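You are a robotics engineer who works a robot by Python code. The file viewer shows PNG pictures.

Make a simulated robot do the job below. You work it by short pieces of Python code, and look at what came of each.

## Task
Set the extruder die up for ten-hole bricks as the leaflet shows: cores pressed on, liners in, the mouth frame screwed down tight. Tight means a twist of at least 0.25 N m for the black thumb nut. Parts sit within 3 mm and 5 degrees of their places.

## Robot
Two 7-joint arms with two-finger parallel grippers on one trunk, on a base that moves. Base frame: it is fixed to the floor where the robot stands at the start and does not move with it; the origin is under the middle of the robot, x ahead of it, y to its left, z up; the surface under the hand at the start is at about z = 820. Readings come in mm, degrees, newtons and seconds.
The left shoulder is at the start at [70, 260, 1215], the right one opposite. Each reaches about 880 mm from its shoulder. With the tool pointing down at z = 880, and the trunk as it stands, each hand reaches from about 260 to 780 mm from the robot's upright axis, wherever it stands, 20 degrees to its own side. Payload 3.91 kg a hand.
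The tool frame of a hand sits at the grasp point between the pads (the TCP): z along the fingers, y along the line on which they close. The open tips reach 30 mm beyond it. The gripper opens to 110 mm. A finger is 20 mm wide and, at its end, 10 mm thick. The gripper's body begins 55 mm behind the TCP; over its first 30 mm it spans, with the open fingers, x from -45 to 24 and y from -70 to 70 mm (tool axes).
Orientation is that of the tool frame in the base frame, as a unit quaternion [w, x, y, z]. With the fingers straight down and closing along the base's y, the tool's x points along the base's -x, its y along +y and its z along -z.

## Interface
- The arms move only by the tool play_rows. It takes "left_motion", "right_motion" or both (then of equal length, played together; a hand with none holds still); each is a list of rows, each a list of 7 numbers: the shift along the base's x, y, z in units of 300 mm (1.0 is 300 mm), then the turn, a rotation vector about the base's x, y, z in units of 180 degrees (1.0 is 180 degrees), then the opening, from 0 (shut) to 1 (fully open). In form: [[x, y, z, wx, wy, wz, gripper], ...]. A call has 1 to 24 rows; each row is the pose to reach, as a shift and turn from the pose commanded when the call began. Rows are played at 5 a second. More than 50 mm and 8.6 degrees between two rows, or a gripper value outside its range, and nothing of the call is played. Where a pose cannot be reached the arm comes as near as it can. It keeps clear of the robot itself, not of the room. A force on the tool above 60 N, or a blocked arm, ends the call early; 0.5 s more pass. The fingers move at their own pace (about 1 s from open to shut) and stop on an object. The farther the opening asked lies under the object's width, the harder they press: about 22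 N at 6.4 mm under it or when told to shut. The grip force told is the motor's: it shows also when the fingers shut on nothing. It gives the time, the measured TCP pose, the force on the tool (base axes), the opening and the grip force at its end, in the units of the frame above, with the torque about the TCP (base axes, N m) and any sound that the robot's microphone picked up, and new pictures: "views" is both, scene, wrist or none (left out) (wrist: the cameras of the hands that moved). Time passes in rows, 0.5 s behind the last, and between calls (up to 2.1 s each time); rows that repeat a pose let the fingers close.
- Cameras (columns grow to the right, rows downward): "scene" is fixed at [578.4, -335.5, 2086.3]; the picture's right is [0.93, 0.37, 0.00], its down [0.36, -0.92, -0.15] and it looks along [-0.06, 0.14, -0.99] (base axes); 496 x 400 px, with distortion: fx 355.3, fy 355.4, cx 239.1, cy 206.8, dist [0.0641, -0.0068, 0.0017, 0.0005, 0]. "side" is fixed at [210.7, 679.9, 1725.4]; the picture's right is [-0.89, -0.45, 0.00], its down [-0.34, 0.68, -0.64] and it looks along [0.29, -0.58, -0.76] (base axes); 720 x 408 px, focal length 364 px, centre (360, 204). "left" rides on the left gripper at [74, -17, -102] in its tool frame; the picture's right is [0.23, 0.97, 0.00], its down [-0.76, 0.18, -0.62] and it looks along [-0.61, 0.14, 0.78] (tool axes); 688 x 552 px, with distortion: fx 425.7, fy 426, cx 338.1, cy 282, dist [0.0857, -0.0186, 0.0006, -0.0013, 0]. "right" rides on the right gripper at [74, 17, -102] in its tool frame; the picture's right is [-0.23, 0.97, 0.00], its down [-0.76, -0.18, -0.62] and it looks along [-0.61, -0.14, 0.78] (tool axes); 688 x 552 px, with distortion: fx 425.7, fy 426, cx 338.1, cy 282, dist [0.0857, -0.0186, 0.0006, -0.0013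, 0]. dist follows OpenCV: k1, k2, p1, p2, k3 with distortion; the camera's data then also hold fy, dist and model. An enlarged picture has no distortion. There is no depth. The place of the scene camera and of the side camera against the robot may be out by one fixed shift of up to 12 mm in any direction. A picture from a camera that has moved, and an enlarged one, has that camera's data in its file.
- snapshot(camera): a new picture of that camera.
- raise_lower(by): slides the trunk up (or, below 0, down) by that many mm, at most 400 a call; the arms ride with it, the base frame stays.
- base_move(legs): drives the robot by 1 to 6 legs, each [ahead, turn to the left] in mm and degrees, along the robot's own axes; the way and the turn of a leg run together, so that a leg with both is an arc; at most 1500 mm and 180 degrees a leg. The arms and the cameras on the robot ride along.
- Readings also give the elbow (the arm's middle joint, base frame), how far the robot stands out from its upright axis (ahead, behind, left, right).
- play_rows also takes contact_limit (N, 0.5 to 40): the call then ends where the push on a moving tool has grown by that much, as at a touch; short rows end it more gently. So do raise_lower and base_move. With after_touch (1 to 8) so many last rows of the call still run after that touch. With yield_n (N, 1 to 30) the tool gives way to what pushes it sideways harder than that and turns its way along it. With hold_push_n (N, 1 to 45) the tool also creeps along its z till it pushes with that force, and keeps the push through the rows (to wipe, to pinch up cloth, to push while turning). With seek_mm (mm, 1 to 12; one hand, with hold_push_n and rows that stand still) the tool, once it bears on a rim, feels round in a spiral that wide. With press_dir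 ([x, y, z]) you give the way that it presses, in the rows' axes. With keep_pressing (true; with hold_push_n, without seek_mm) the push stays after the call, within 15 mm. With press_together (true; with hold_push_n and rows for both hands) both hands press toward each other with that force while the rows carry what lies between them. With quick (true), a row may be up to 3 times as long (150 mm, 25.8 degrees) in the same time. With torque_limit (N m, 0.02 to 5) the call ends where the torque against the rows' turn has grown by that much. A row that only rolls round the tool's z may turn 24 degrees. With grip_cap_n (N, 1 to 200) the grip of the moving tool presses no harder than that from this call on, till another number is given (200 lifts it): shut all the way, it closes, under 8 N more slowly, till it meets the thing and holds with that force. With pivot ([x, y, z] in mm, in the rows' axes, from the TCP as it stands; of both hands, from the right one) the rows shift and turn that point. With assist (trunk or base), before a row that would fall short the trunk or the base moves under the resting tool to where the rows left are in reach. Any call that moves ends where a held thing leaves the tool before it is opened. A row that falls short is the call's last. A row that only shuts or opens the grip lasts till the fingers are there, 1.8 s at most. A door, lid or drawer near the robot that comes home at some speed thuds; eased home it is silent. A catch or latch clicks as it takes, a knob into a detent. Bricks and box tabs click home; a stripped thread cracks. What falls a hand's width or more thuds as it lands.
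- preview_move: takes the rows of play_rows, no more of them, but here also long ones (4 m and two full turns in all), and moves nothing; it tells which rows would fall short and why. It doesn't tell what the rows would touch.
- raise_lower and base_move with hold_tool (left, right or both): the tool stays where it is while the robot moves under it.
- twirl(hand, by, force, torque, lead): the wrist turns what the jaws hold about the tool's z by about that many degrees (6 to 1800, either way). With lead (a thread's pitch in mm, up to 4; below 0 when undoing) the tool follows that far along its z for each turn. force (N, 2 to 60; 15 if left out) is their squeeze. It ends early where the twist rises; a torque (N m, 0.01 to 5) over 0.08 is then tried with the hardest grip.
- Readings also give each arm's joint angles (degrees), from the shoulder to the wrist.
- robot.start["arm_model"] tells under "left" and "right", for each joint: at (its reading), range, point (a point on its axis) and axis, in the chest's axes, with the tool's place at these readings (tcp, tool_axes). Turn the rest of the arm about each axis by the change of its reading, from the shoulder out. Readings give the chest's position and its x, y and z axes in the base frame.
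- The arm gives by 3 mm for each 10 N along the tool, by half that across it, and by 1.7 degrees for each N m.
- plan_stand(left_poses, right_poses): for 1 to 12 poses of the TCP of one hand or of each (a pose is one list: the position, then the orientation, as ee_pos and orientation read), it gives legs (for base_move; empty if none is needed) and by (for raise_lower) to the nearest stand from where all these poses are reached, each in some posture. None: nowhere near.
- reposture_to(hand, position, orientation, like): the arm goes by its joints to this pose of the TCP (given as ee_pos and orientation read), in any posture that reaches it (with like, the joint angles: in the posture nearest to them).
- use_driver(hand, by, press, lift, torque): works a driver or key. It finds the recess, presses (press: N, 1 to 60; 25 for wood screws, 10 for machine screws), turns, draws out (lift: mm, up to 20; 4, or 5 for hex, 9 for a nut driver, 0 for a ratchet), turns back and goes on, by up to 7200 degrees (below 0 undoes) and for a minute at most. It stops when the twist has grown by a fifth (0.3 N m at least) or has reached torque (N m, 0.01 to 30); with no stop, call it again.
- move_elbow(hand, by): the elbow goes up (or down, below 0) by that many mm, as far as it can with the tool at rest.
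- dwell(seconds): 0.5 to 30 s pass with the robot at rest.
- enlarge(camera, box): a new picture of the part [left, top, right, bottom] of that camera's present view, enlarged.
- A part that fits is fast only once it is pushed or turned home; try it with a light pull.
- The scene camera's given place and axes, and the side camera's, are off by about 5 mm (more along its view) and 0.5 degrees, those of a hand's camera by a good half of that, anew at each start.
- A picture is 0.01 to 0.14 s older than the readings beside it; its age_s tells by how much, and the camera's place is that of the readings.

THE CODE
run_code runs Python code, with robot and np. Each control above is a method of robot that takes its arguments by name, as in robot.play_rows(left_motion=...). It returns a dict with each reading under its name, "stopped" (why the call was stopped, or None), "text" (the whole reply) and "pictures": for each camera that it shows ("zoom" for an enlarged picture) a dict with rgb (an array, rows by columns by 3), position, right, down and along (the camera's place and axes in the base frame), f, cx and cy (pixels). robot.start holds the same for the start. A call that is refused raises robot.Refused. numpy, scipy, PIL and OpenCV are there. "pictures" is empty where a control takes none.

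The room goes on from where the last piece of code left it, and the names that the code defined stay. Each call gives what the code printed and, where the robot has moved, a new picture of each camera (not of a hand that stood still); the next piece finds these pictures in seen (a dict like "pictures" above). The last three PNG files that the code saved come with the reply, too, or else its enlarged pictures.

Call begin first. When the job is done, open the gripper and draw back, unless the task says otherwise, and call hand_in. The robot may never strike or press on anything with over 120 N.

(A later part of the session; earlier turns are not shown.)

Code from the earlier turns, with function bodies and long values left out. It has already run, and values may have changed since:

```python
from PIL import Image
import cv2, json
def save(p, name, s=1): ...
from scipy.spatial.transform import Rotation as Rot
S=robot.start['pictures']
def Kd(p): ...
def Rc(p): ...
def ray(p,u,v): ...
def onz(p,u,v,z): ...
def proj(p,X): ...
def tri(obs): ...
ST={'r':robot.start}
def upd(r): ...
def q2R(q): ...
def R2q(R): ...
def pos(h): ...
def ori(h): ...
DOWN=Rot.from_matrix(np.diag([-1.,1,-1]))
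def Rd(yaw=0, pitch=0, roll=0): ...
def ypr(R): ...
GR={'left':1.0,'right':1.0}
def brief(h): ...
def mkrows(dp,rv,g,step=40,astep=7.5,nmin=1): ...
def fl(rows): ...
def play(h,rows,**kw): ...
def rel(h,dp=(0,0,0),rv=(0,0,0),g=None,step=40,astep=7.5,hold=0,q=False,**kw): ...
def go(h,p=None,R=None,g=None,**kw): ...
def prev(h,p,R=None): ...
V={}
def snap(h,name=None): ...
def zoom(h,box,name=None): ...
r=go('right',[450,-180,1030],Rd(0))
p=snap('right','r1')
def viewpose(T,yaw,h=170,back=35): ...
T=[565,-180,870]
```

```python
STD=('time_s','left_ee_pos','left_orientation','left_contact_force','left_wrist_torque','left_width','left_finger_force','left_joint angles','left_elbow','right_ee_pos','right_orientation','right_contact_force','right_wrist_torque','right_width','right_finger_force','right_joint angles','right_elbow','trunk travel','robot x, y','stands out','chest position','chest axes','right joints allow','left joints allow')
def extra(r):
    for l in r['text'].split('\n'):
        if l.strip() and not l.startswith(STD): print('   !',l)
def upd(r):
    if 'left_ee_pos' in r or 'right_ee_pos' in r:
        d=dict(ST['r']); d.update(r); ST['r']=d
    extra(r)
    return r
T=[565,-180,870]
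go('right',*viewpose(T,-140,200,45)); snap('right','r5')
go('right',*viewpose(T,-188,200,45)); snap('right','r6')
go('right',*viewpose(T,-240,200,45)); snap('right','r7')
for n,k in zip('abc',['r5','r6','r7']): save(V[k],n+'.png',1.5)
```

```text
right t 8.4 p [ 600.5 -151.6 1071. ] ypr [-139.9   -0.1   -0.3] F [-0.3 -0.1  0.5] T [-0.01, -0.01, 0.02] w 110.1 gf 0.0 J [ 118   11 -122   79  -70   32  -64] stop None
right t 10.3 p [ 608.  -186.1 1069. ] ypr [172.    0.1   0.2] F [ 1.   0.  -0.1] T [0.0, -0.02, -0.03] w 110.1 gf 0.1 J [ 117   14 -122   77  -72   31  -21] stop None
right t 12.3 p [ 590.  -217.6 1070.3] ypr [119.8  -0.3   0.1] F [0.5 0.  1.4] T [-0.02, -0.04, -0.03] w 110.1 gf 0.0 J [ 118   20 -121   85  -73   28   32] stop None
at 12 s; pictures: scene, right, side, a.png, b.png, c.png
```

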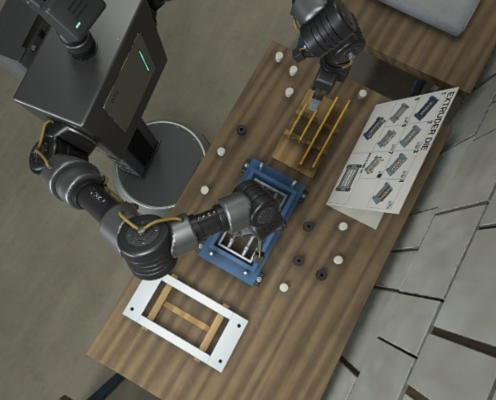

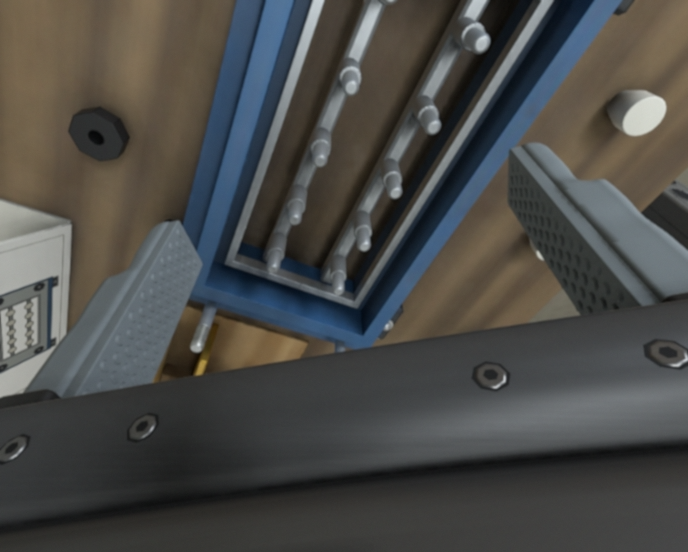

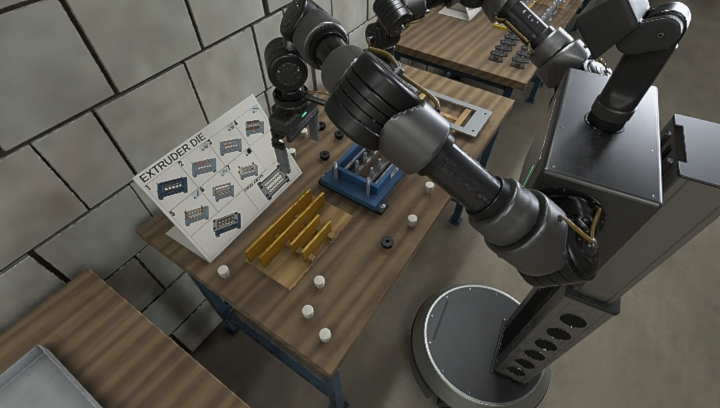

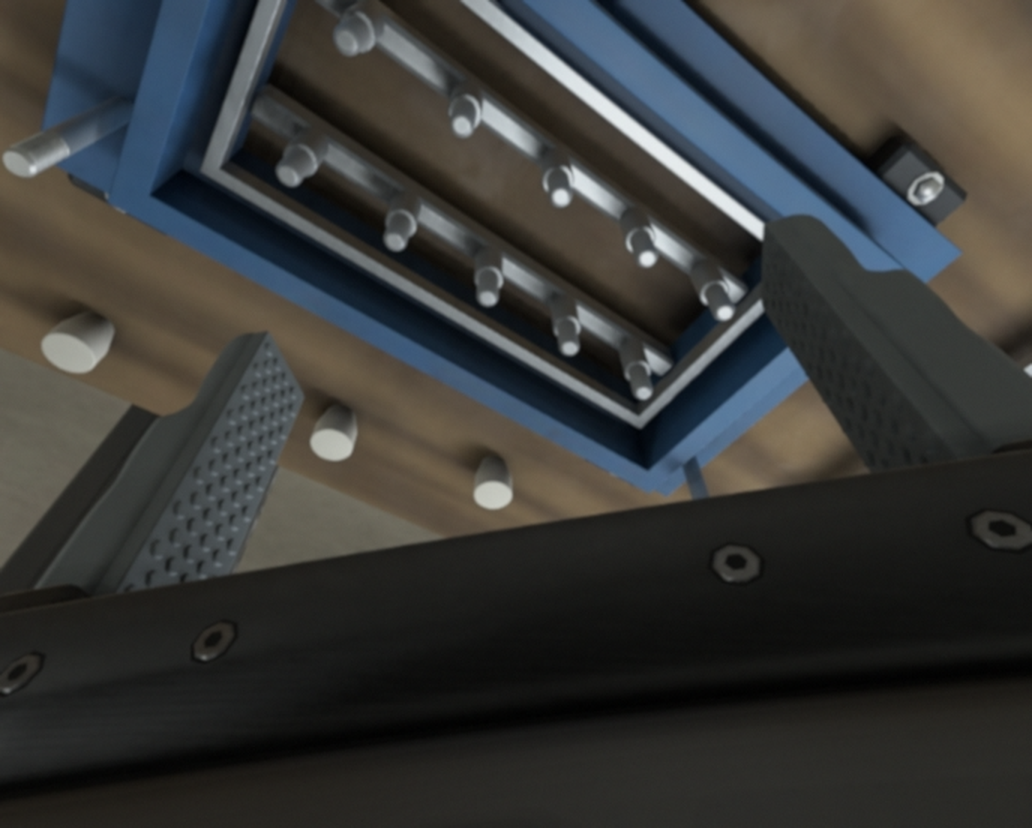

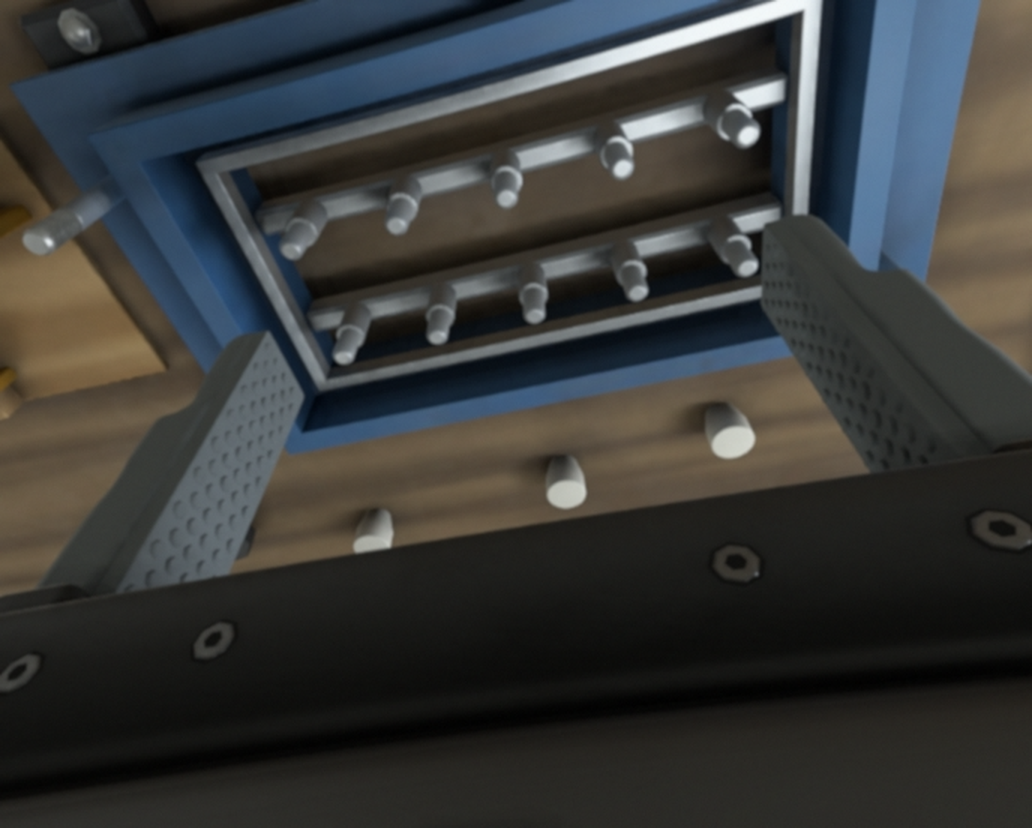

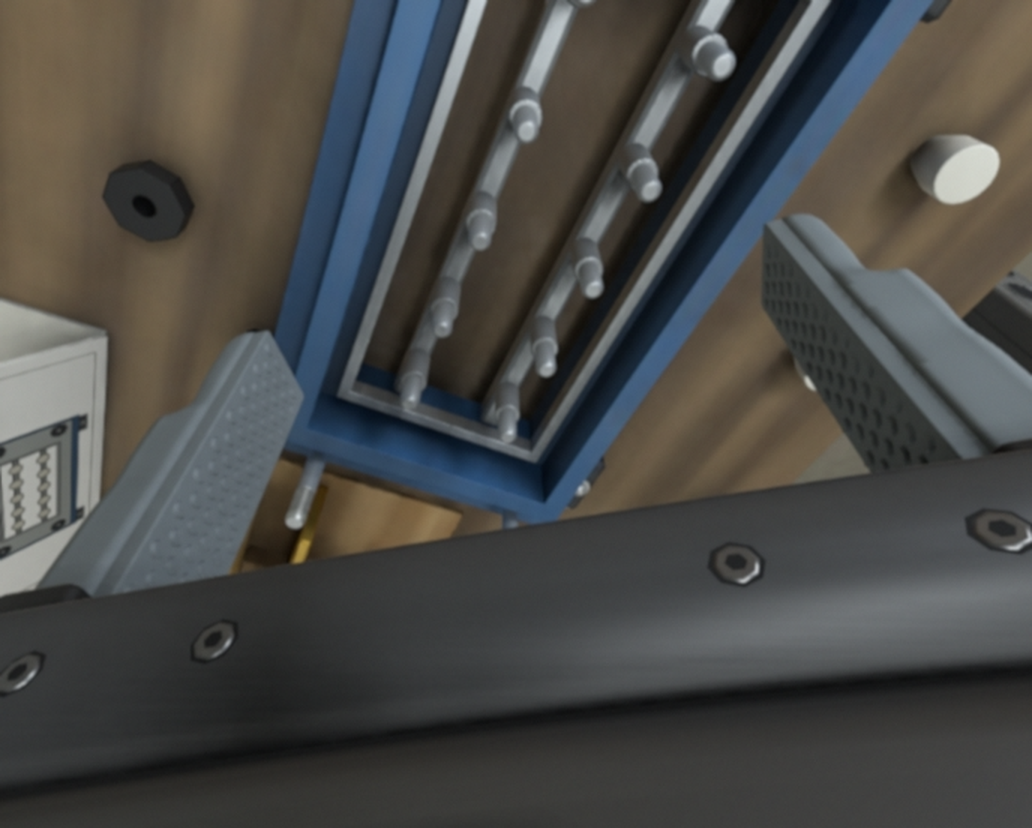

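```python
from scipy.optimize import least_squares
O={
'r1':dict(N0=(359,392),N1=(467,382),N2=(577,373),N3=(691,363),F0=(388,485),F1=(484,474),F2=(581,467),F3=(683,459),F4=(788,452)),
'r2':dict(N0=(348,326),N1=(455,311),N2=(568,296),N3=(684,279),F0=(384,424),F1=(480,412),F2=(579,400),F3=(683,387),F4=(790,374)),
'r3':dict(N0=(358,331),N1=(406,255),N2=(463,160),N3=(533,42),F0=(458,386),F1=(511,317),F2=(572,237),F3=(649,139)),
'r4':dict(N0=(501,393),N1=(476,314),N2=(444,214),N3=(403,89),F0=(609,370),F1=(594,286),F2=(574,180),F3=(552,45)),
'r5':dict(F4=(348,41),F3=(462,126),F2=(561,198),F1=(647,258),F0=(724,312),N4=(289,176),N3=(395,241),N2=(486,297),N1=(569,348),N0=(644,392)),
'r6':dict(F4=(291,250),F3=(397,226),F2=(506,199),F1=(623,169),F0=(748,137),N4=(343,357),N3=(437,336),N2=(534,315),N1=(637,292),N0=(747,268)),
'r7':dict(F4=(410,403),F3=(442,329),F2=(480,241),F1=(526,131),N4=(508,436),N3=(546,369),N2=(593,289),N1=(651,192),N0=(722,66)),
}
# corners: G = grey ring outer top corner, B = blue wall inner top corner, P = blue outer top corner; n/f near/far, r/l right/left
O['r1'].update(Gnr=(273,297),Gfr=(344,494),Bnr=(224,301),Bfr=(331,538),Pnr=(179,272),Gnl=(889,235),Bnl=(957,227),Pnl=(1009,184),Snr=(118,389))
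O['r2'].update(Gnr=(256,230),Gfr=(347,446),Bnr=(207,235),Bfr=(331,486),Pnr=(160,205),Gnl=(892,126),Bnl=(960,111),Pnl=(1014,60),Snr=(103,318))
O['r3'].update(Gnr=(278,317),Gfr=(482,423),Bfr=(482,464))
O['r4'].update(Gnr=(459,420),Gfr=(674,377),Bnr=(446,459),Bfr=(699,412))
O['r5'].update(Gnl=(201,173),Gnr=(640,428),Bnl=(152,196),Bnr=(648,468),Snl=(17,163))
O['r6'].update(Gfl=(196,162),Gnl=(321,391),Bfl=(141,162),Bnl=(301,431),Sfl=(38,242))
O['r7'].update(Gfl=(337,396),Gnl=(534,463),Bfl=(307,428),Bnl=(546,501),Sfl=(294,521))
def un(uv,s=1.5): return ((uv[0]+.5)/s-.5,(uv[1]+.5)/s-.5)
CAL={'right':np.zeros(6),'left':np.zeros(6)}
def cor(p,c=None):
    if c is None:
        if 'hand' not in p: return p
        c=CAL[p['hand']]
    q=dict(p); Rt=p['tR']
    dR=(Rt*Rot.from_rotvec(np.radians(c[3:]))*Rt.inv()).as_matrix()
    q['position']=np.array(p['position'])+Rt.apply(c[:3])
    for k in('right','down','along'): q[k]=dR@np.array(p[k])
    return q
def bundle(O,hand,s=1.5,fixed={},prior=True):
    names=sorted({n for v in O.values() for n in v if sum(n in w for w in O.values())>=2 and n not in fixed})
    X0=[tri([(V[k],*un(v[n],s)) for k,v in O.items() if n in v])[0] for n in names]
    def res(x):
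        c=x[:6];X=dict(zip(names,x[6:].reshape(-1,3)));X.update(fixed);out=[]
        for k,v in O.items():
            ns=[n for n in v if n in X]
            out.append((proj(cor(V[k],c),[X[n] for n in ns])-np.array([un(v[n],s) for n in ns])).ravel())
        out.append(c[:3]/3*0.5); out.append(c[3:]/0.4*0.5)
        return np.concatenate(out)
    x0=np.concatenate([np.zeros(6),np.ravel(X0)])
    print('rms0',np.sqrt(np.mean(res(x0)**2)))
    f=least_squares(res,x0,loss='soft_l1',f_scale=1.0)
    print('rms',np.sqrt(np.mean(f.fun**2)),'cal',np.round(f.x[:6],2).tolist())
    i=0;X=dict(zip(names,f.x[6:].reshape(-1,3)))
    for k,v in O.items():
        ns=[n for n in v if n in X or n in fixed]; e=f.fun[i:i+2*len(ns)].reshape(-1,2); i+=2*len(ns)
        print(k,'mean',np.round(e.mean(0),2).tolist(),'max',round(np.abs(e).max(),2),ns[int(np.abs(e).max(1).argmax())])
    return f.x[:6],X
c,X=bundle(O,'right')
for n in X: print(n,X[n])
for k in O: print(k, V[k]['tR'].inv().apply(V[k]['position']-V[k]['tp']), np.round(V[k]['tR'].inv().apply(V[k]['along']),4).tolist())
```

```text
rms0 1.6434902581677127
rms 0.7412994334452634 cal [0.96, -1.44, 3.29, 0.19, -0.69, -0.19]
r1 mean [0.21, -0.15] max 2.82 Gnl
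r2 mean [-0.35, 0.41] max 3.18 Gnl
r3 mean [0.25, -0.65] max 2.67 F3
r4 mean [-0.53, 0.59] max 1.62 F2
r5 mean [0.36, -0.84] max 1.58 N2
r6 mean [0.67, 0.15] max 2.83 Bnl
r7 mean [-0.2, 0.3] max 0.96 Bnl
Bfl [650.9 -43.5 893.9]
Bfr [ 614.8 -320.3  898. ]
Bnl [506.8 -27.9 896.6]
Bnr [ 473.2 -304.7  896. ]
F0 [ 577.5 -272.9  904.4]
F1 [ 583.4 -226.   903. ]
F2 [ 589.  -178.6  903.3]
F3 [ 595.  -131.   903.1]
F4 [600.8 -83.8 903.3]
Gfl [640.5 -51.  870.1]
Gfr [ 609.2 -314.1  871.7]
Gnl [515.7 -38.9 875.6]
Gnr [ 483.8 -295.7  875.3]
N0 [ 522.3 -266.5  903.5]
N1 [ 527.9 -219.2  903.7]
N2 [ 534.  -171.7  903.4]
N3 [ 539.8 -124.4  903.5]
N4 [545.2 -76.9 903.6]
Pnl [497.2 -11.1 891.8]
Pnr [ 459.  -316.4  893.7]
Sfl [644.6 -13.6 934.6]
Snr [ 479.4 -333.   938.2]
r1 [  72.8   17.5 -102. ] [-0.6059, -0.1408, 0.783]
r2 [  74.1   16.8 -103.3] [-0.6076, -0.1409, 0.7817]
r3 [  73.4   16.5 -102. ] [-0.6056, -0.1407, 0.7832]
r4 [  74.2   17.4 -101.7] [-0.6069, -0.1409, 0.7823]
r5 [  71.7   16.1 -102.2] [-0.6074, -0.1444, 0.7811]
r6 [  73.9   18.  -103.3] [-0.6058, -0.1419, 0.783]
r7 [  73.8   19.7 -101.2] [-0.608, -0.1396, 0.7815]
at 12 s; pictures: none, as the robot has not moved
```

```python
CAL['right']=c.copy()
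def T3(obs,s=1.5):
    X,e=tri([(cor(V[k]),*un(uv,s)) for k,uv in obs.items()]); print(X,np.round(e,1)); return X
T3(dict(r4=(115,226),r3=(61,107),r5=(332,441),r6=(566,490),r7=(968,169)))
T3(dict(r5=(492,494),r6=(733,441)))
T3(dict(r5=(71,352),r6=(373,541)))
T3(dict(r4=(958,127),r3=(889,227),r7=(144,205)))
go('right',[560,-215,1040],Rd(-188)); 
go('right',[440,-150,960],Rd(-188)); snap('right','r8')
save(V['r8'],'a.png',1.5)
uv=proj(cor(V['r8']),[366,-140,835])[0]; print(uv)
save(zoom('right',[uv[0]-60,uv[1]-60,uv[0]+60,uv[1]+60],'z1'),'b.png',1.5)
```

```text
[ 410.2 -177.4  906.6] [48.9 41.5 43.6 28.9 83.3]
[ 370.  -252.6  851.3] [0.4 0.4]
[368.   12.8 853.5] [1.3 1.3]
[ 698.7 -157.4  942.3] [33.5 46.3 16.7]
right t 14.0 p [ 558.2 -216.2 1039.3] ypr [172.5  -0.    0.1] F [0.3 0.6 1. ] T [0.03, -0.02, -0.02] w 110.1 gf 0.0 J [ 120   22 -126   96  -64   25  -12] stop None
right t 15.3 p [ 438.  -146.3  961.5] ypr [171.9   0.   -0.2] F [ 0.9  0.3 -0.8] T [0.0, -0.01, 0.0] w 110.1 gf 0.1 J [ 112   19 -120  121  -60    7   17] stop None
[369.3 233.2]
at 15 s; pictures: scene, right, side, a.png, b.png
```

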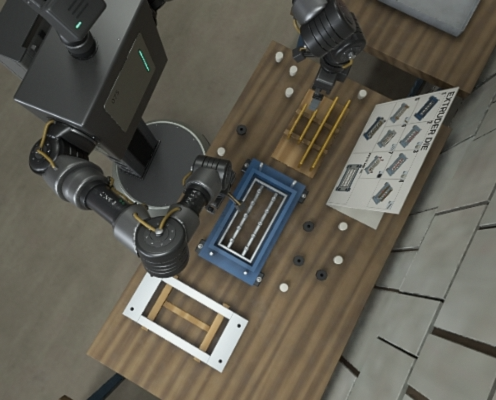

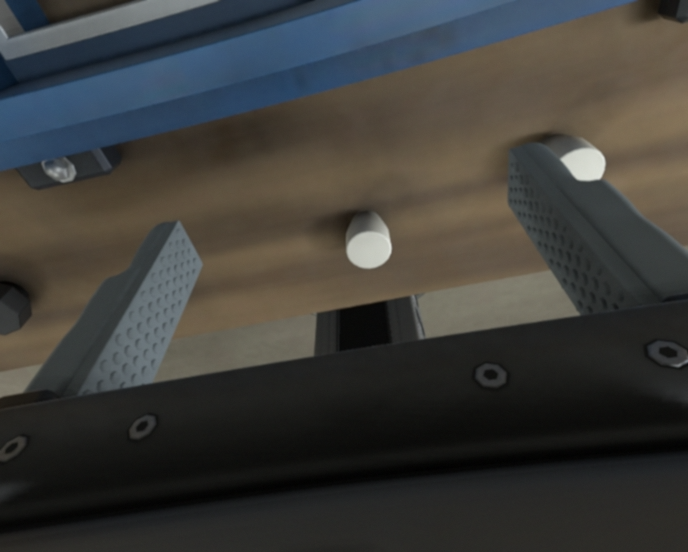

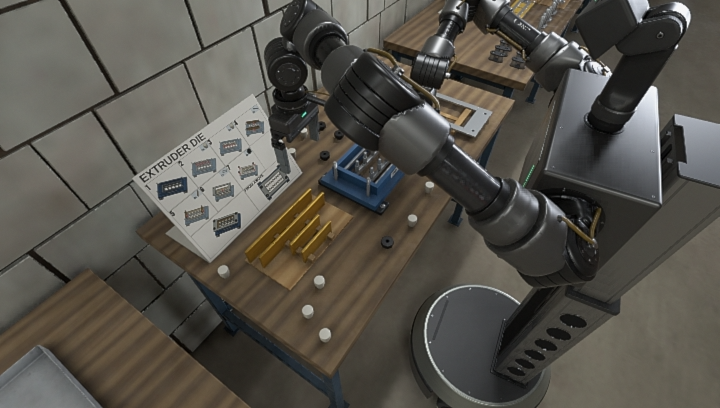

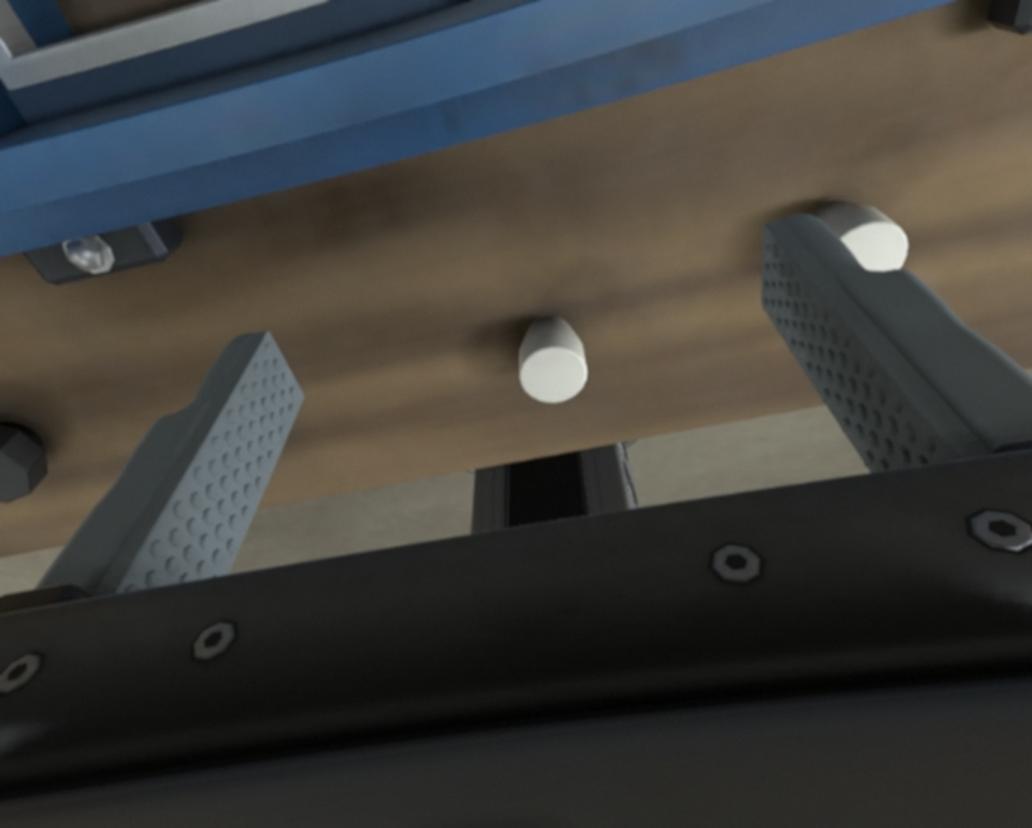

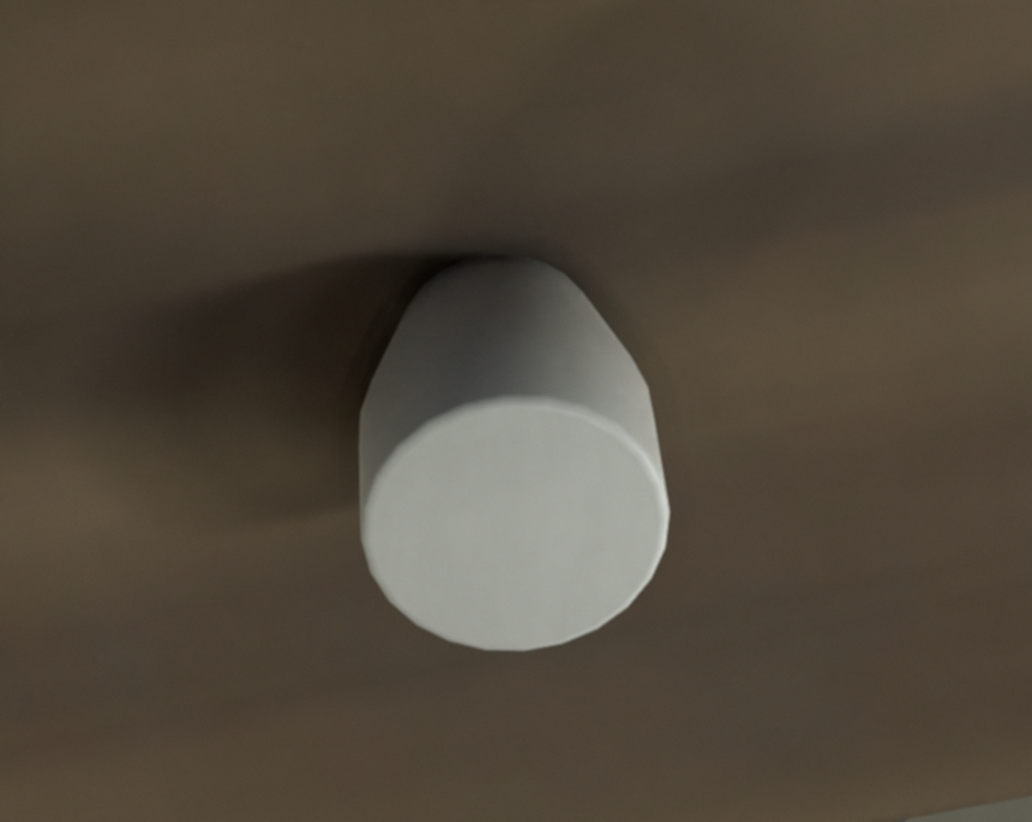

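```python
p=cor(V['z1'])
pts=np.array([onz(p,*un(uv),853) for uv in [(361,525),(669,518),(515,397),(515,651),(410,430),(620,433),(410,615),(625,610)]])
def fitc(P):
    P=np.array(P)[:,:2];A=np.c_[2*P,np.ones(len(P))];s=np.linalg.lstsq(A,(P**2).sum(1),rcond=None)[0]
    r=np.sqrt(s[2]+s[0]**2+s[1]**2);return s[:2],r,np.abs(np.linalg.norm(P-s[:2],axis=1)-r).max()
print(fitc(pts))
T3(dict(r5=(332,441),r6=(566,490),r7=(968,169),r8=(553,374)))
T3(dict(r4=(115,226),r3=(61,107),r5=(492,494),r6=(733,441)))
T3(dict(r3=(889,227),r7=(144,205)))
T3(dict(r3=(740,404),r4=(958,127)))
OFF={'right':np.array([73.6,17.2,-102.2]),'left':np.array([73.6,-17.2,-102.2])}
cum=np.zeros(3)
for d in [(0,0,0),(0,0,20),(-20,0,0),(0,20,0),(0,0,20),(20,0,0),(0,-20,0),(0,0,-20),(0,0,20)]:
    r=rel('right',d,q=True); cum+=d
    p=snap('right'); print(pos('right')-cum, p['position']-cum, np.round(p['along'],4).tolist(), ypr(ori('right')))
```

```text
(array([ 366.1, -138.6]), np.float64(13.319569441968676), np.float64(0.3732682840063202))
[ 366.4 -167.1  849.2] [29.5 29.5 87.1 28.5]
[ 415.4 -204.2  911.8] [76.4 19.3 25.  42.7]
[ 747.4 -122.2  846.5] [0.2 0.2]
[ 760.4 -246.   840.6] [1.4 1.4]
   ! left_mean force: [-0.18, -0.48, 0.04]
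   ! right_mean force: [0.23, 0.52, 0.19]
[ 439.2 -147.5  961.1] [ 508.6 -177.2 1064.3] [-0.5813, 0.2331, -0.7796] [171.9   0.1  -0.2]
[ 439.4 -147.   960.5] [ 509.8 -177.2 1063.4] [-0.5833, 0.231, -0.7787] [171.9   0.1  -0.3]
[ 438.2 -147.8  962.3] [ 508.1 -176.3 1063. ] [-0.5807, 0.231, -0.7807] [171.9   0.   -0.3]
[ 439.8 -148.7  959.9] [ 510.  -176.7 1062.8] [-0.5816, 0.2316, -0.7798] [171.9   0.1  -0.3]
[ 439.7 -149.8  961.8] [ 509.1 -178.1 1063.2] [-0.5829, 0.2292, -0.7795] [171.7   0.1  -0.3]
[ 438.9 -149.8  961. ] [ 508.6 -176.8 1063.4] [-0.5837, 0.2288, -0.7791] [171.7   0.1  -0.3]
[ 437.9 -148.5  959.8] [ 507.1 -176.8 1062.6] [-0.5813, 0.2316, -0.78] [171.7   0.   -0.3]
[ 438.6 -151.   958.8] [ 509.6 -176.9 1061.8] [-0.5826, 0.2308, -0.7793] [171.7   0.1  -0.3]
[ 440.7 -148.6  960.4] [ 510.  -176.2 1062.8] [-0.581, 0.232, -0.7802] [171.7   0.   -0.3]
at 22 s; pictures: scene, right, side
```

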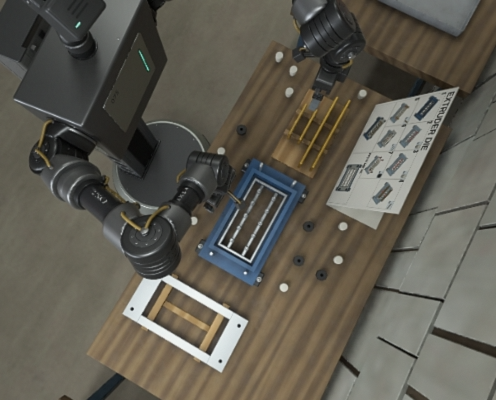

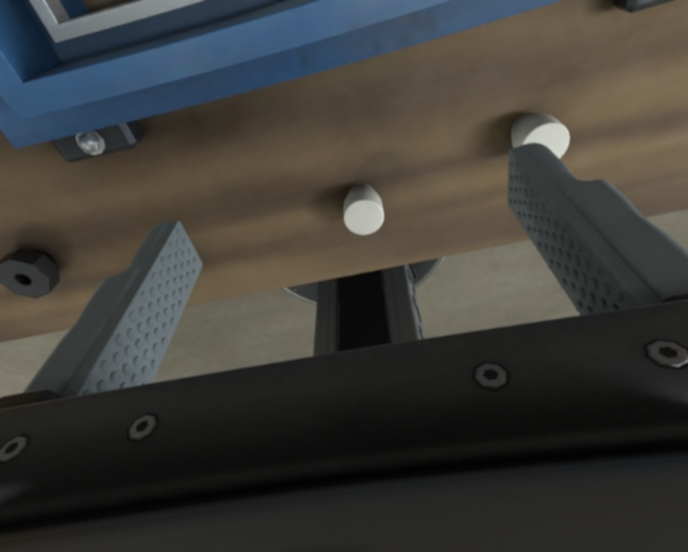

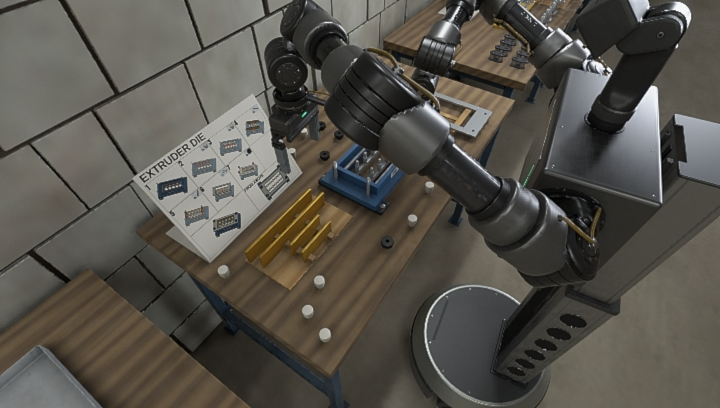

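```python
def zat(h,P,half=60,name=None,p0=None):
    p=p0 or snap(h); uv=proj(cor(p),P)[0]
    hx=half; hy=half*552/688
    u=min(max(uv[0],hx),688-hx); v=min(max(uv[1],hy),552-hy)
    return zoom(h,[u-hx,v-hy,u+hx,v+hy],name)
rel('right',(0,0,20))
go('right',[560,-270,1010],Rd(-188)); snap('right','r9')
save(zat('right',[520,-285,885],110,'z2'),'a.png',1.5)
go('right',[560,-240,1010],Rd(-98)); snap('right','r10')
save(zat('right',[500,-300,890],110,'z3'),'b.png',1.5)
save(zat('right',[590,-300,890],110,'z4'),'c.png',1.5)
```

```text
right t 22.5 p [ 439.1 -148.6 1021.3] ypr [171.7   0.   -0.3] F [-0.2 -0.1 -0.9] T [0.02, -0.03, -0.01] w 110.1 gf 0.0 J [ 119   20 -116  122  -62   15   17] stop None
right t 24.0 p [ 559.5 -271.  1009.6] ypr [171.7   0.1   0. ] F [ 0.1  0.  -0.3] T [-0.04, -0.02, 0.01] w 110.1 gf 0.0 J [ 117   29 -126   96  -65   21  -18] stop None
right t 26.9 p [ 561.  -239.5 1009.3] ypr [-97.5   0.1   0.1] F [-0.1  0.6  0.6] T [0.02, -0.01, 0.01] w 110.1 gf 0.0 J [ 116   25 -124   95  -66   21 -105] stop None
at 27 s; pictures: scene, right, side, a.png, b.png, c.png
```

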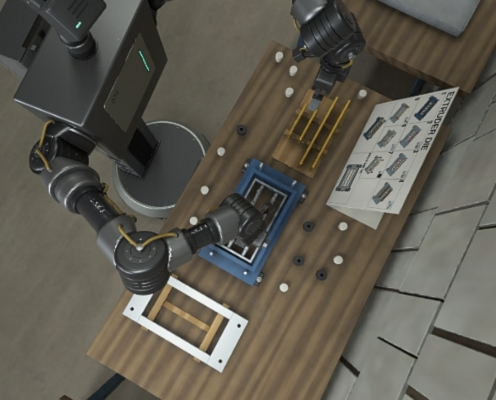

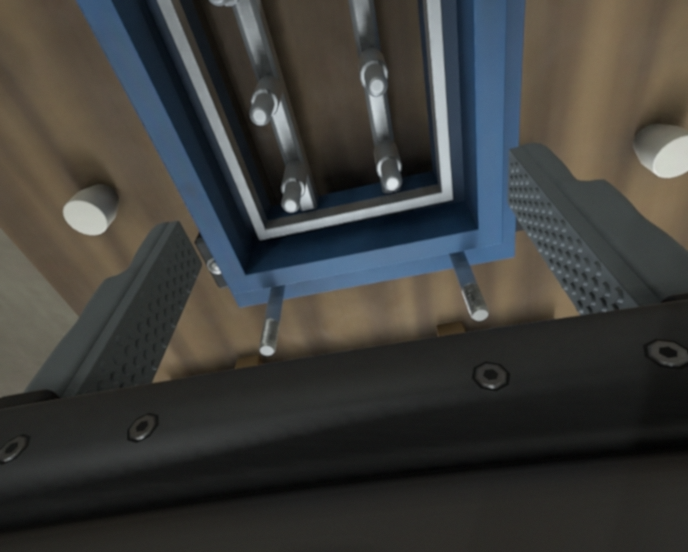

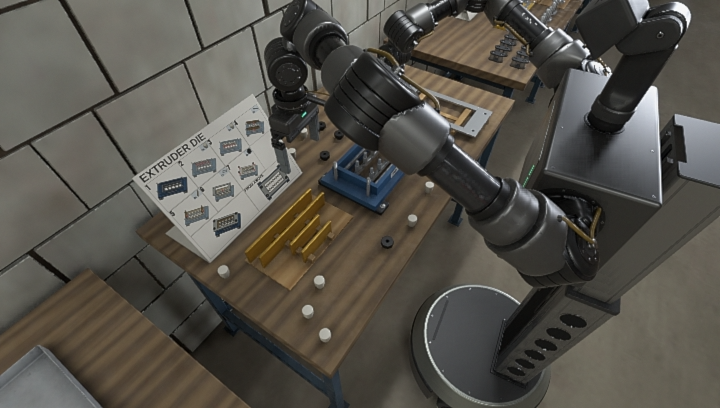

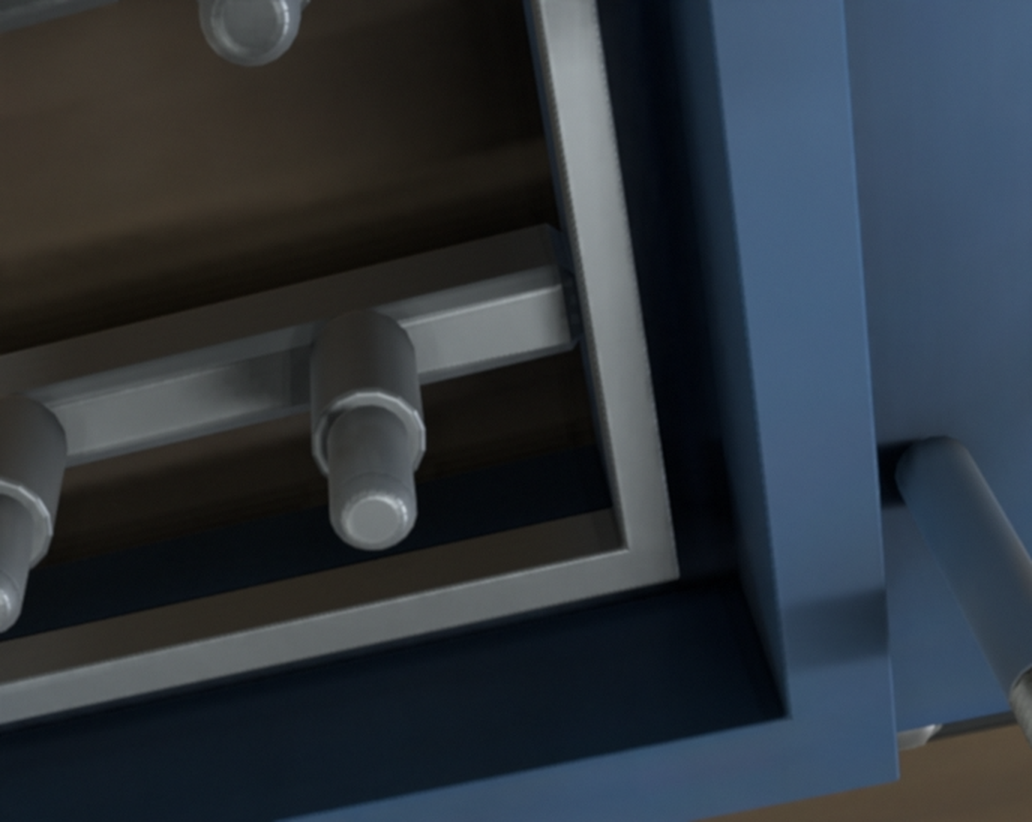

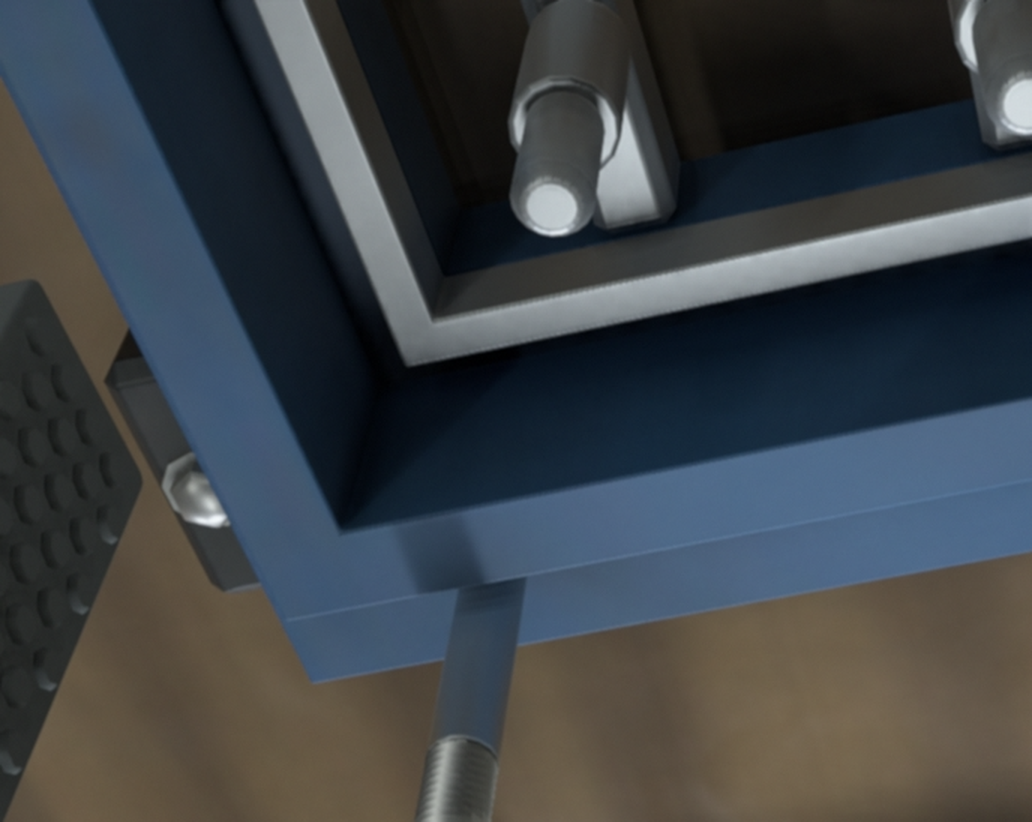

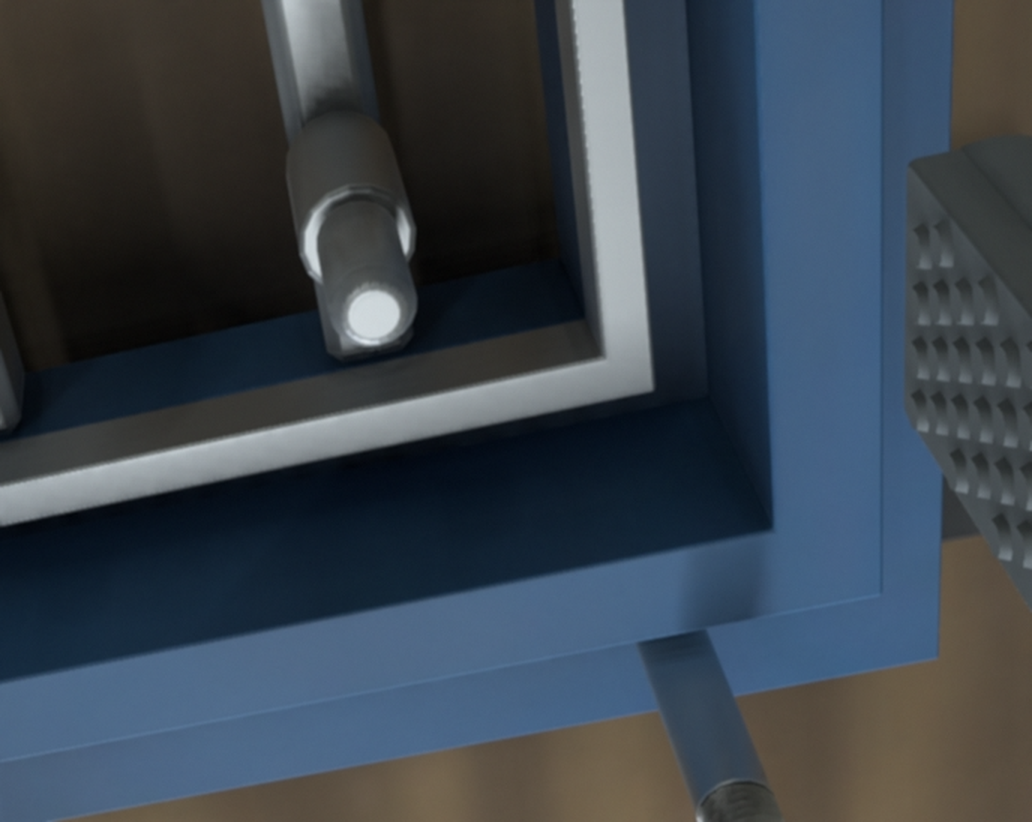

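```python
O['z2']=dict(N0=(375,517),Gnr=(679,576),Bnr=(790,716),Pnr=(898,776),Inr=(626,547),Lnr=(737,572),n0=(368,436))
O['z3']=dict(N0=(551,207),Gnr=(407,366),Bnr=(341,532),Pnr=(287,621),Inr=(433,321),Qnr=(313,683),n0=(565,123))
O['z4']=dict(F0=(373,316),Gfr=(653,390),Bfr=(773,529),Pfr=(881,594),Ifr=(604,358),Lfr=(708,397),Qfr=(938,657),f0=(358,238))
f15=lambda u,v:((u+.5)*1.5-.5,(v+.5)*1.5-.5)
O['r10']=dict(Snr=f15(267,350),Sfr=f15(479,314),N0=f15(290,206),N1=f15(259,117),F0=f15(391,185),F1=f15(375,87))
O['r1']['Qnr']=(92,199); O['r2']['Qnr']=(76,141); O['r6']['Qfl']=(14,86); O['r5']['Qfr']=(961,254)
DP=dict(x0=561.5,y0=-175.1,yaw=-6.9,pitch=47.7,row=27.8,zp=903.4,zs=885,Gx=63.5,Gy=131.5,Gz=873,Ix=58,Iy=126,Bx=72,By=140,Bz=895,Px=84,Py=152,Sx=63,Sy=168.5,Sz=936,Lz=860,Qx=100,Qy=190,Qz=855)
def dloc(n,D):
    if n[0] in 'NFnf' and n[1].isdigit():
        return np.array([D['row']*(1 if n[0] in 'Ff' else -1),(int(n[1])-2)*D['pitch'],D['zp'] if n[0] in 'NF' else D['zs']])
    sx=1 if n[1]=='f' else -1; sy=1 if n[2]=='l' else -1
    k={'G':('Gx','Gy','Gz'),'I':('Ix','Iy','Gz'),'B':('Bx','By','Bz'),'P':('Px','Py','Bz'),'S':('Sx','Sy','Sz'),'L':('Bx','By','Lz'),'Q':('Qx','Qy','Qz')}[n[0]]
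    return np.array([sx*D[k[0]],sy*D[k[1]],D[k[2]]])
def d2w(P,D=None):
    D=D or DP
    return Rot.from_euler('z',D['yaw'],degrees=True).apply(P)+np.array([D['x0'],D['y0'],0])
def w2d(P,D=None):
    D=D or DP
    return Rot.from_euler('z',-D['yaw'],degrees=True).apply(np.array(P,float)-np.array([D['x0'],D['y0'],0]))
def pert(p,e):
    q=dict(p); dR=Rot.from_rotvec(np.radians(e[3:])).as_matrix(); q['position']=np.array(p['position'])+e[:3]
    for k in('right','down','along'): q[k]=dR@np.array(p[k])
    return q
keys=list(DP); vk=list(O)
def res(x):
    c=x[:6]; D=dict(zip(keys,x[6:6+len(keys)])); E=x[6+len(keys):].reshape(-1,6); out=[]
    for k,e in zip(vk,E):
        v=O[k]; sig=0.5 if k[0]=='r' else 0.8
        out.append(((proj(pert(cor(V[k],c),e),d2w([dloc(n,D) for n in v],D))-np.array([un(v[n]) for n in v]))/sig).ravel())
    out+= [(E[:,:3]/0.7).ravel(),(E[:,3:]/0.1).ravel(),c[:3]/3,c[3:]/0.4]
    return np.concatenate(out)
x0=np.r_[CAL['right'],[DP[k] for k in keys],np.zeros(6*len(vk))]
f=least_squares(res,x0,loss='soft_l1')
cov=np.linalg.inv(f.jac.T@f.jac); sd=np.sqrt(np.diag(cov))
print('cal',np.round(f.x[:6],2).tolist(),np.round(sd[:6],2).tolist())
for i,k in enumerate(keys): print(k,round(f.x[6+i],2),'+-',round(sd[6+i],2))
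i=0
for k in vk:
    n=len(O[k]); e=f.fun[i:i+2*n].reshape(-1,2); i+=2*n; print(k,round(np.sqrt((e**2).mean()),2),list(O[k])[int(np.abs(e).max(1).argmax())],round(np.abs(e).max(),1))
print(np.round(f.x[6+len(keys):].reshape(-1,6),2).tolist())
CAL['right']=f.x[:6].copy(); DP=dict(zip(keys,f.x[6:6+len(keys)]))
p=cor(V['z3']); print('pin dia',np.linalg.norm(onz(p,*un((510,195)),901)-onz(p,*un((598,195)),901)),'post',np.linalg.norm(onz(p,*un((509,123)),885)-onz(p,*un((622,123)),885)))
print('stud',np.linalg.norm(onz(p,*un((430,745)),920)-onz(p,*un((498,755)),920)))
```

```text
cal [-0.45, -0.58, 0.01, 0.14, -0.36, 0.26] [0.71, 0.69, 3.0, 0.07, 0.09, 0.27]
x0 561.91 +- 0.39
y0 -175.46 +- 0.36
yaw -7.48 +- 0.27
pitch 47.8 +- 0.25
row 27.84 +- 0.15
zp 905.72 +- 3.32
zs 885.11 +- 3.41
Gx 62.77 +- 0.36
Gy 130.58 +- 0.73
Gz 875.1 +- 3.42
Ix 56.67 +- 0.34
Iy 124.27 +- 0.69
Bx 72.08 +- 0.41
By 139.95 +- 0.77
Bz 898.19 +- 3.34
Px 85.2 +- 0.49
Py 152.78 +- 0.86
Sx 61.9 +- 0.38
Sy 168.19 +- 0.92
Sz 939.34 +- 3.25
Lz 862.54 +- 3.49
Qx 103.76 +- 0.6
Qy 193.01 +- 1.15
Qz 863.58 +- 3.48
r1 2.24 Gnl 7.0
r2 1.13 Gfr 3.0
r3 1.14 F3 2.7
r4 0.93 Bfr 2.6
r5 0.97 Bnr 2.4
r6 0.93 Qfl 2.4
r7 1.04 Bnl 2.7
z2 0.94 Lnr 2.8
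z3 0.64 n0 1.4
z4 1.09 Lfr 3.3
r10 1.08 F0 3.1
[[-0.38, 0.12, 0.74, 0.01, -0.03, -0.01], [-0.1, -0.14, 0.2, -0.06, -0.07, -0.06], [0.07, 0.1, 0.32, -0.05, 0.02, 0.06], [-0.33, -0.56, -0.03, -0.06, 0.03, -0.03], [0.25, -0.13, -0.03, -0.03, -0.11, 0.05], [-0.6, -0.04, -0.94, 0.02, -0.06, 0.22], [0.39, 0.19, 0.17, 0.01, -0.01, 0.01], [0.17, 0.19, 0.22, -0.03, 0.09, -0.05], [-0.15, -0.37, -1.25, 0.04, -0.04, -0.07], [0.11, 0.12, -0.48, 0.08, 0.03, 0.0], [0.51, 0.43, 0.29, 0.01, -0.05, -0.03]]
pin dia 10.397156698547036 post 14.00712784207328
stud 9.104248864639228
at 27 s; pictures: none, as the robot has not moved
```

```python
from scipy.ndimage import map_coordinates, gaussian_filter
def rect(hx,hy,z,step=6,margin=3):
    P=[];Tn=[]
    for s in(-1,1):
        for y in np.arange(-hy+margin,hy-margin,step): P.append([s*hx,y,z]);Tn.append([0,1,0])
        for x in np.arange(-hx+margin,hx-margin,step): P.append([x,s*hy,z]);Tn.append([1,0,0])
    return np.array(P,float),np.array(Tn,float)
def die_edges(D=None,which='BPGI'):
    D=D or DP; L=[]
    for k,z in(('B','Bz'),('P','Bz'),('G','Gz'),('I','Gz')):
        if k in which: L.append(rect(D[k+'x'],D[k+'y'],D[z]))
    return np.vstack([l[0] for l in L]),np.vstack([l[1] for l in L])
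def tool_occ(p,X,w,extra_r=0):
    # True where the sight line to X passes the gripper (body, fingers, or a held thing of radius extra_r)
    Rt=p['tR']; o=Rt.inv().apply(np.array(p['position'])-p['tp']); Xt=Rt.inv().apply(X-p['tp'])
    occ=np.zeros(len(X),bool)
    for z in np.arange(-58,34,3.):
        t=(z-o[2])/(Xt[:,2]-o[2]); Q=o+(Xt-o)*t[:,None]; ok=(t>0)&(t<1)
        if z<-54: occ|=ok&(Q[:,0]<28)
        occ|=ok&(np.abs(Q[:,0])<14)&(np.abs(Q[:,1])>w/2-3)&(np.abs(Q[:,1])<w/2+(16 if z>0 else 24))
    if extra_r:
        for z in np.arange(5,55,3.):
            t=(z-o[2])/(Xt[:,2]-o[2]); Q=o+(Xt-o)*t[:,None]
            occ|=(t>0)&(t<1)&(np.hypot(Q[:,0],Q[:,1])<extra_r)
    return occ
def wall_occ(p,Pd,D):
    o=w2d(p['position'],D); t=(D['Bz']-o[2])/(Pd[:,2]-o[2]); Q=o+(Pd-o)*t[:,None]
    return (Pd[:,2]<D['Bz']-1)&((np.abs(Q[:,0])>D['Bx']-1.5)|(np.abs(Q[:,1])>D['By']-1.5))
def edge_meas(p,X,Tn,rng,thr=2.0,sig=1.0):
    img=p['rgb'].astype(float); H,W=img.shape[:2]
    if '_s' not in p: p['_s']=np.stack([gaussian_filter(np.sqrt(img[...,k]+4)*16,sig) for k in range(3)])
    uv=proj(p,X); t=proj(p,X+Tn)-uv; t/=np.linalg.norm(t,axis=1)[:,None]; n=np.c_[-t[:,1],t[:,0]]
    s=np.arange(-rng-1,rng+1.01,0.25); prof=np.zeros((3,len(X),len(s)))
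    for a in(-2,-1,0,1,2):
        Q=uv[:,None,:]+n[:,None,:]*s[None,:,None]+a*t[:,None,:]
        for k in range(3): prof[k]+=map_coordinates(p['_s'][k],[Q[...,1],Q[...,0]],order=1,mode='nearest')/5
    g=np.sqrt(((prof[:,:,4:]-prof[:,:,:-4])**2).mean(0)); ss=s[2:-2]
    j=g.argmax(1); gm=g.max(1)
    off=np.array([ (lambda a,b:(ss[a:b]*(g[i,a:b]-0.6*gm[i]).clip(0)).sum()/max((g[i,a:b]-0.6*gm[i]).clip(0).sum(),1e-9))(max(j[i]-6,0),j[i]+7) for i in range(len(X))])
    ok=(gm>thr)&(j>1)&(j<len(ss)-2)&(uv[:,0]>rng+3)&(uv[:,0]<W-rng-3)&(uv[:,1]>rng+3)&(uv[:,1]<H-rng-3)
    ok&=((X-p['position'])@np.array(p['along'])>0.5*np.linalg.norm(X-p['position'],axis=1))
    return uv+n*off[:,None],n,ok
def loc_die(p0,w=110,extra_r=0,which='BPGI',rngs=(5,3,2),sp=1.5,sr=0.15,D=None,ret=False):
    # corrects the camera pose against the die; gives (corrected picture, error vector)
    D=D or DP; p=cor(p0); Pd,Td=die_edges(D,which); X=d2w(Pd,D); Tn=Rot.from_euler('z',D['yaw'],degrees=True).apply(Td)
    vis=~wall_occ(p,Pd,D)
    if 'tR' in p: vis&=~tool_occ(p,X,w,extra_r)
    X=X[vis];Tn=Tn[vis];Pd=Pd[vis]; e=np.zeros(6)
    edge_meas(p,X,Tn,2)
    for rng in rngs:
        m,n,ok=edge_meas(pert(p,e),X,Tn,rng)
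        def r_(e): return np.r_[((proj(pert(p,e),X[ok])-m[ok])*n[ok]).sum(1)/0.6,e[:3]/sp,e[3:]/sr]
        f=least_squares(r_,e,loss='cauchy'); e=f.x
    q=pert(p,e); q['inl']=(int((np.abs(f.fun[:-6])<1.5).sum()),int(ok.sum()),len(X)); q['m']=m[ok]; q['n']=n[ok]; q['Pd']=Pd[ok]; q['rs']=f.fun[:-6]
    return q,e
def overlay(p,pts,name,s=1.5,col=(255,0,0),more=None):
    im=cv2.resize(p['rgb'],None,fx=s,fy=s,interpolation=cv2.INTER_CUBIC).copy()
    for P,c in [(pts,col)]+(more or []):
        for u,v in proj(p,P):
            if abs(u)<5000 and abs(v)<5000: cv2.circle(im,(int(round((u+.5)*s-.5)),int(round((v+.5)*s-.5))),1,c,-1)
    Image.fromarray(im).save(name)
for k in ['r1','r2','r3','r4','r5','r6','r7','r9','r10']:
    q,e=loc_die(V[k]); print(k,np.round(e,2).tolist(),q['inl'])
go('right',[560,-130,1060],Rd(-98,-25)); snap('right','r11')
go('right',[560,-150,1060],Rd(-98,0,22)); snap('right','r12')
go('right',[560,-150,1060],Rd(-98,0,-22)); snap('right','r13')
for k,n in zip(['r11','r12','r13'],'abc'):
    q,e=loc_die(V[k]); print(k,np.round(e,2).tolist(),q['inl']); overlay(q,d2w(q['Pd']),n+'.png')
```

```text
r1 [2.03, -0.27, 0.06, 0.06, 0.3, -0.01] (169, 189, 195)
r2 [1.97, -1.09, -0.23, 0.14, 0.26, -0.05] (259, 323, 348)
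r3 [0.02, -1.02, -0.46, 0.06, 0.02, 0.13] (327, 331, 511)
r4 [-0.71, -1.0, 0.07, 0.01, -0.05, 0.02] (309, 316, 540)
r5 [-4.5, 0.95, 0.27, -0.25, -0.91, 0.13] (314, 343, 447)
r6 [-2.71, -0.57, -1.95, 0.01, -0.29, 0.01] (376, 401, 445)
r7 [0.51, 1.11, -0.86, -0.07, 0.12, -0.06] (333, 352, 501)
r9 [-0.0, -0.52, -0.22, 0.14, 0.05, -0.04] (219, 261, 460)
r10 [-0.15, -1.1, -0.19, 0.27, -0.05, 0.07] (197, 223, 524)
right t 28.2 p [ 559.6 -129.6 1060.7] ypr [-98.1 -25.    0. ] F [ 0.3 -0.3  0.6] T [0.01, 0.01, -0.02] w 110.1 gf 0.0 J [ 112   31 -109  100  -53   22  -96] stop None
right t 30.0 p [ 560.4 -151.3 1060.1] ypr [-98.1  -0.3  22. ] F [-1.1 -0.1 -0.3] T [0.01, -0.01, 0.0] w 110.1 gf 0.0 J [ 120   17 -117  110  -67    0  -82] stop None
right t 32.4 p [ 560.2 -149.4 1059.5] ypr [-98.    0.1 -22. ] F [-0.7  0.1  0.2] T [0.01, -0.01, -0.01] w 110.1 gf 0.1 J [ 116    3 -134   66  -75   60 -119] stop None
r11 [0.59, 0.17, 0.15, 0.02, -0.05, -0.05] (226, 260, 289)
r12 [0.72, -1.39, -0.63, -0.06, -0.03, 0.07] (268, 273, 456)
r13 [-1.91, -0.7, -1.09, 0.13, -0.03, -0.03] (216, 224, 426)
at 32 s; pictures: scene, right, side, a.png, b.png, c.png
```

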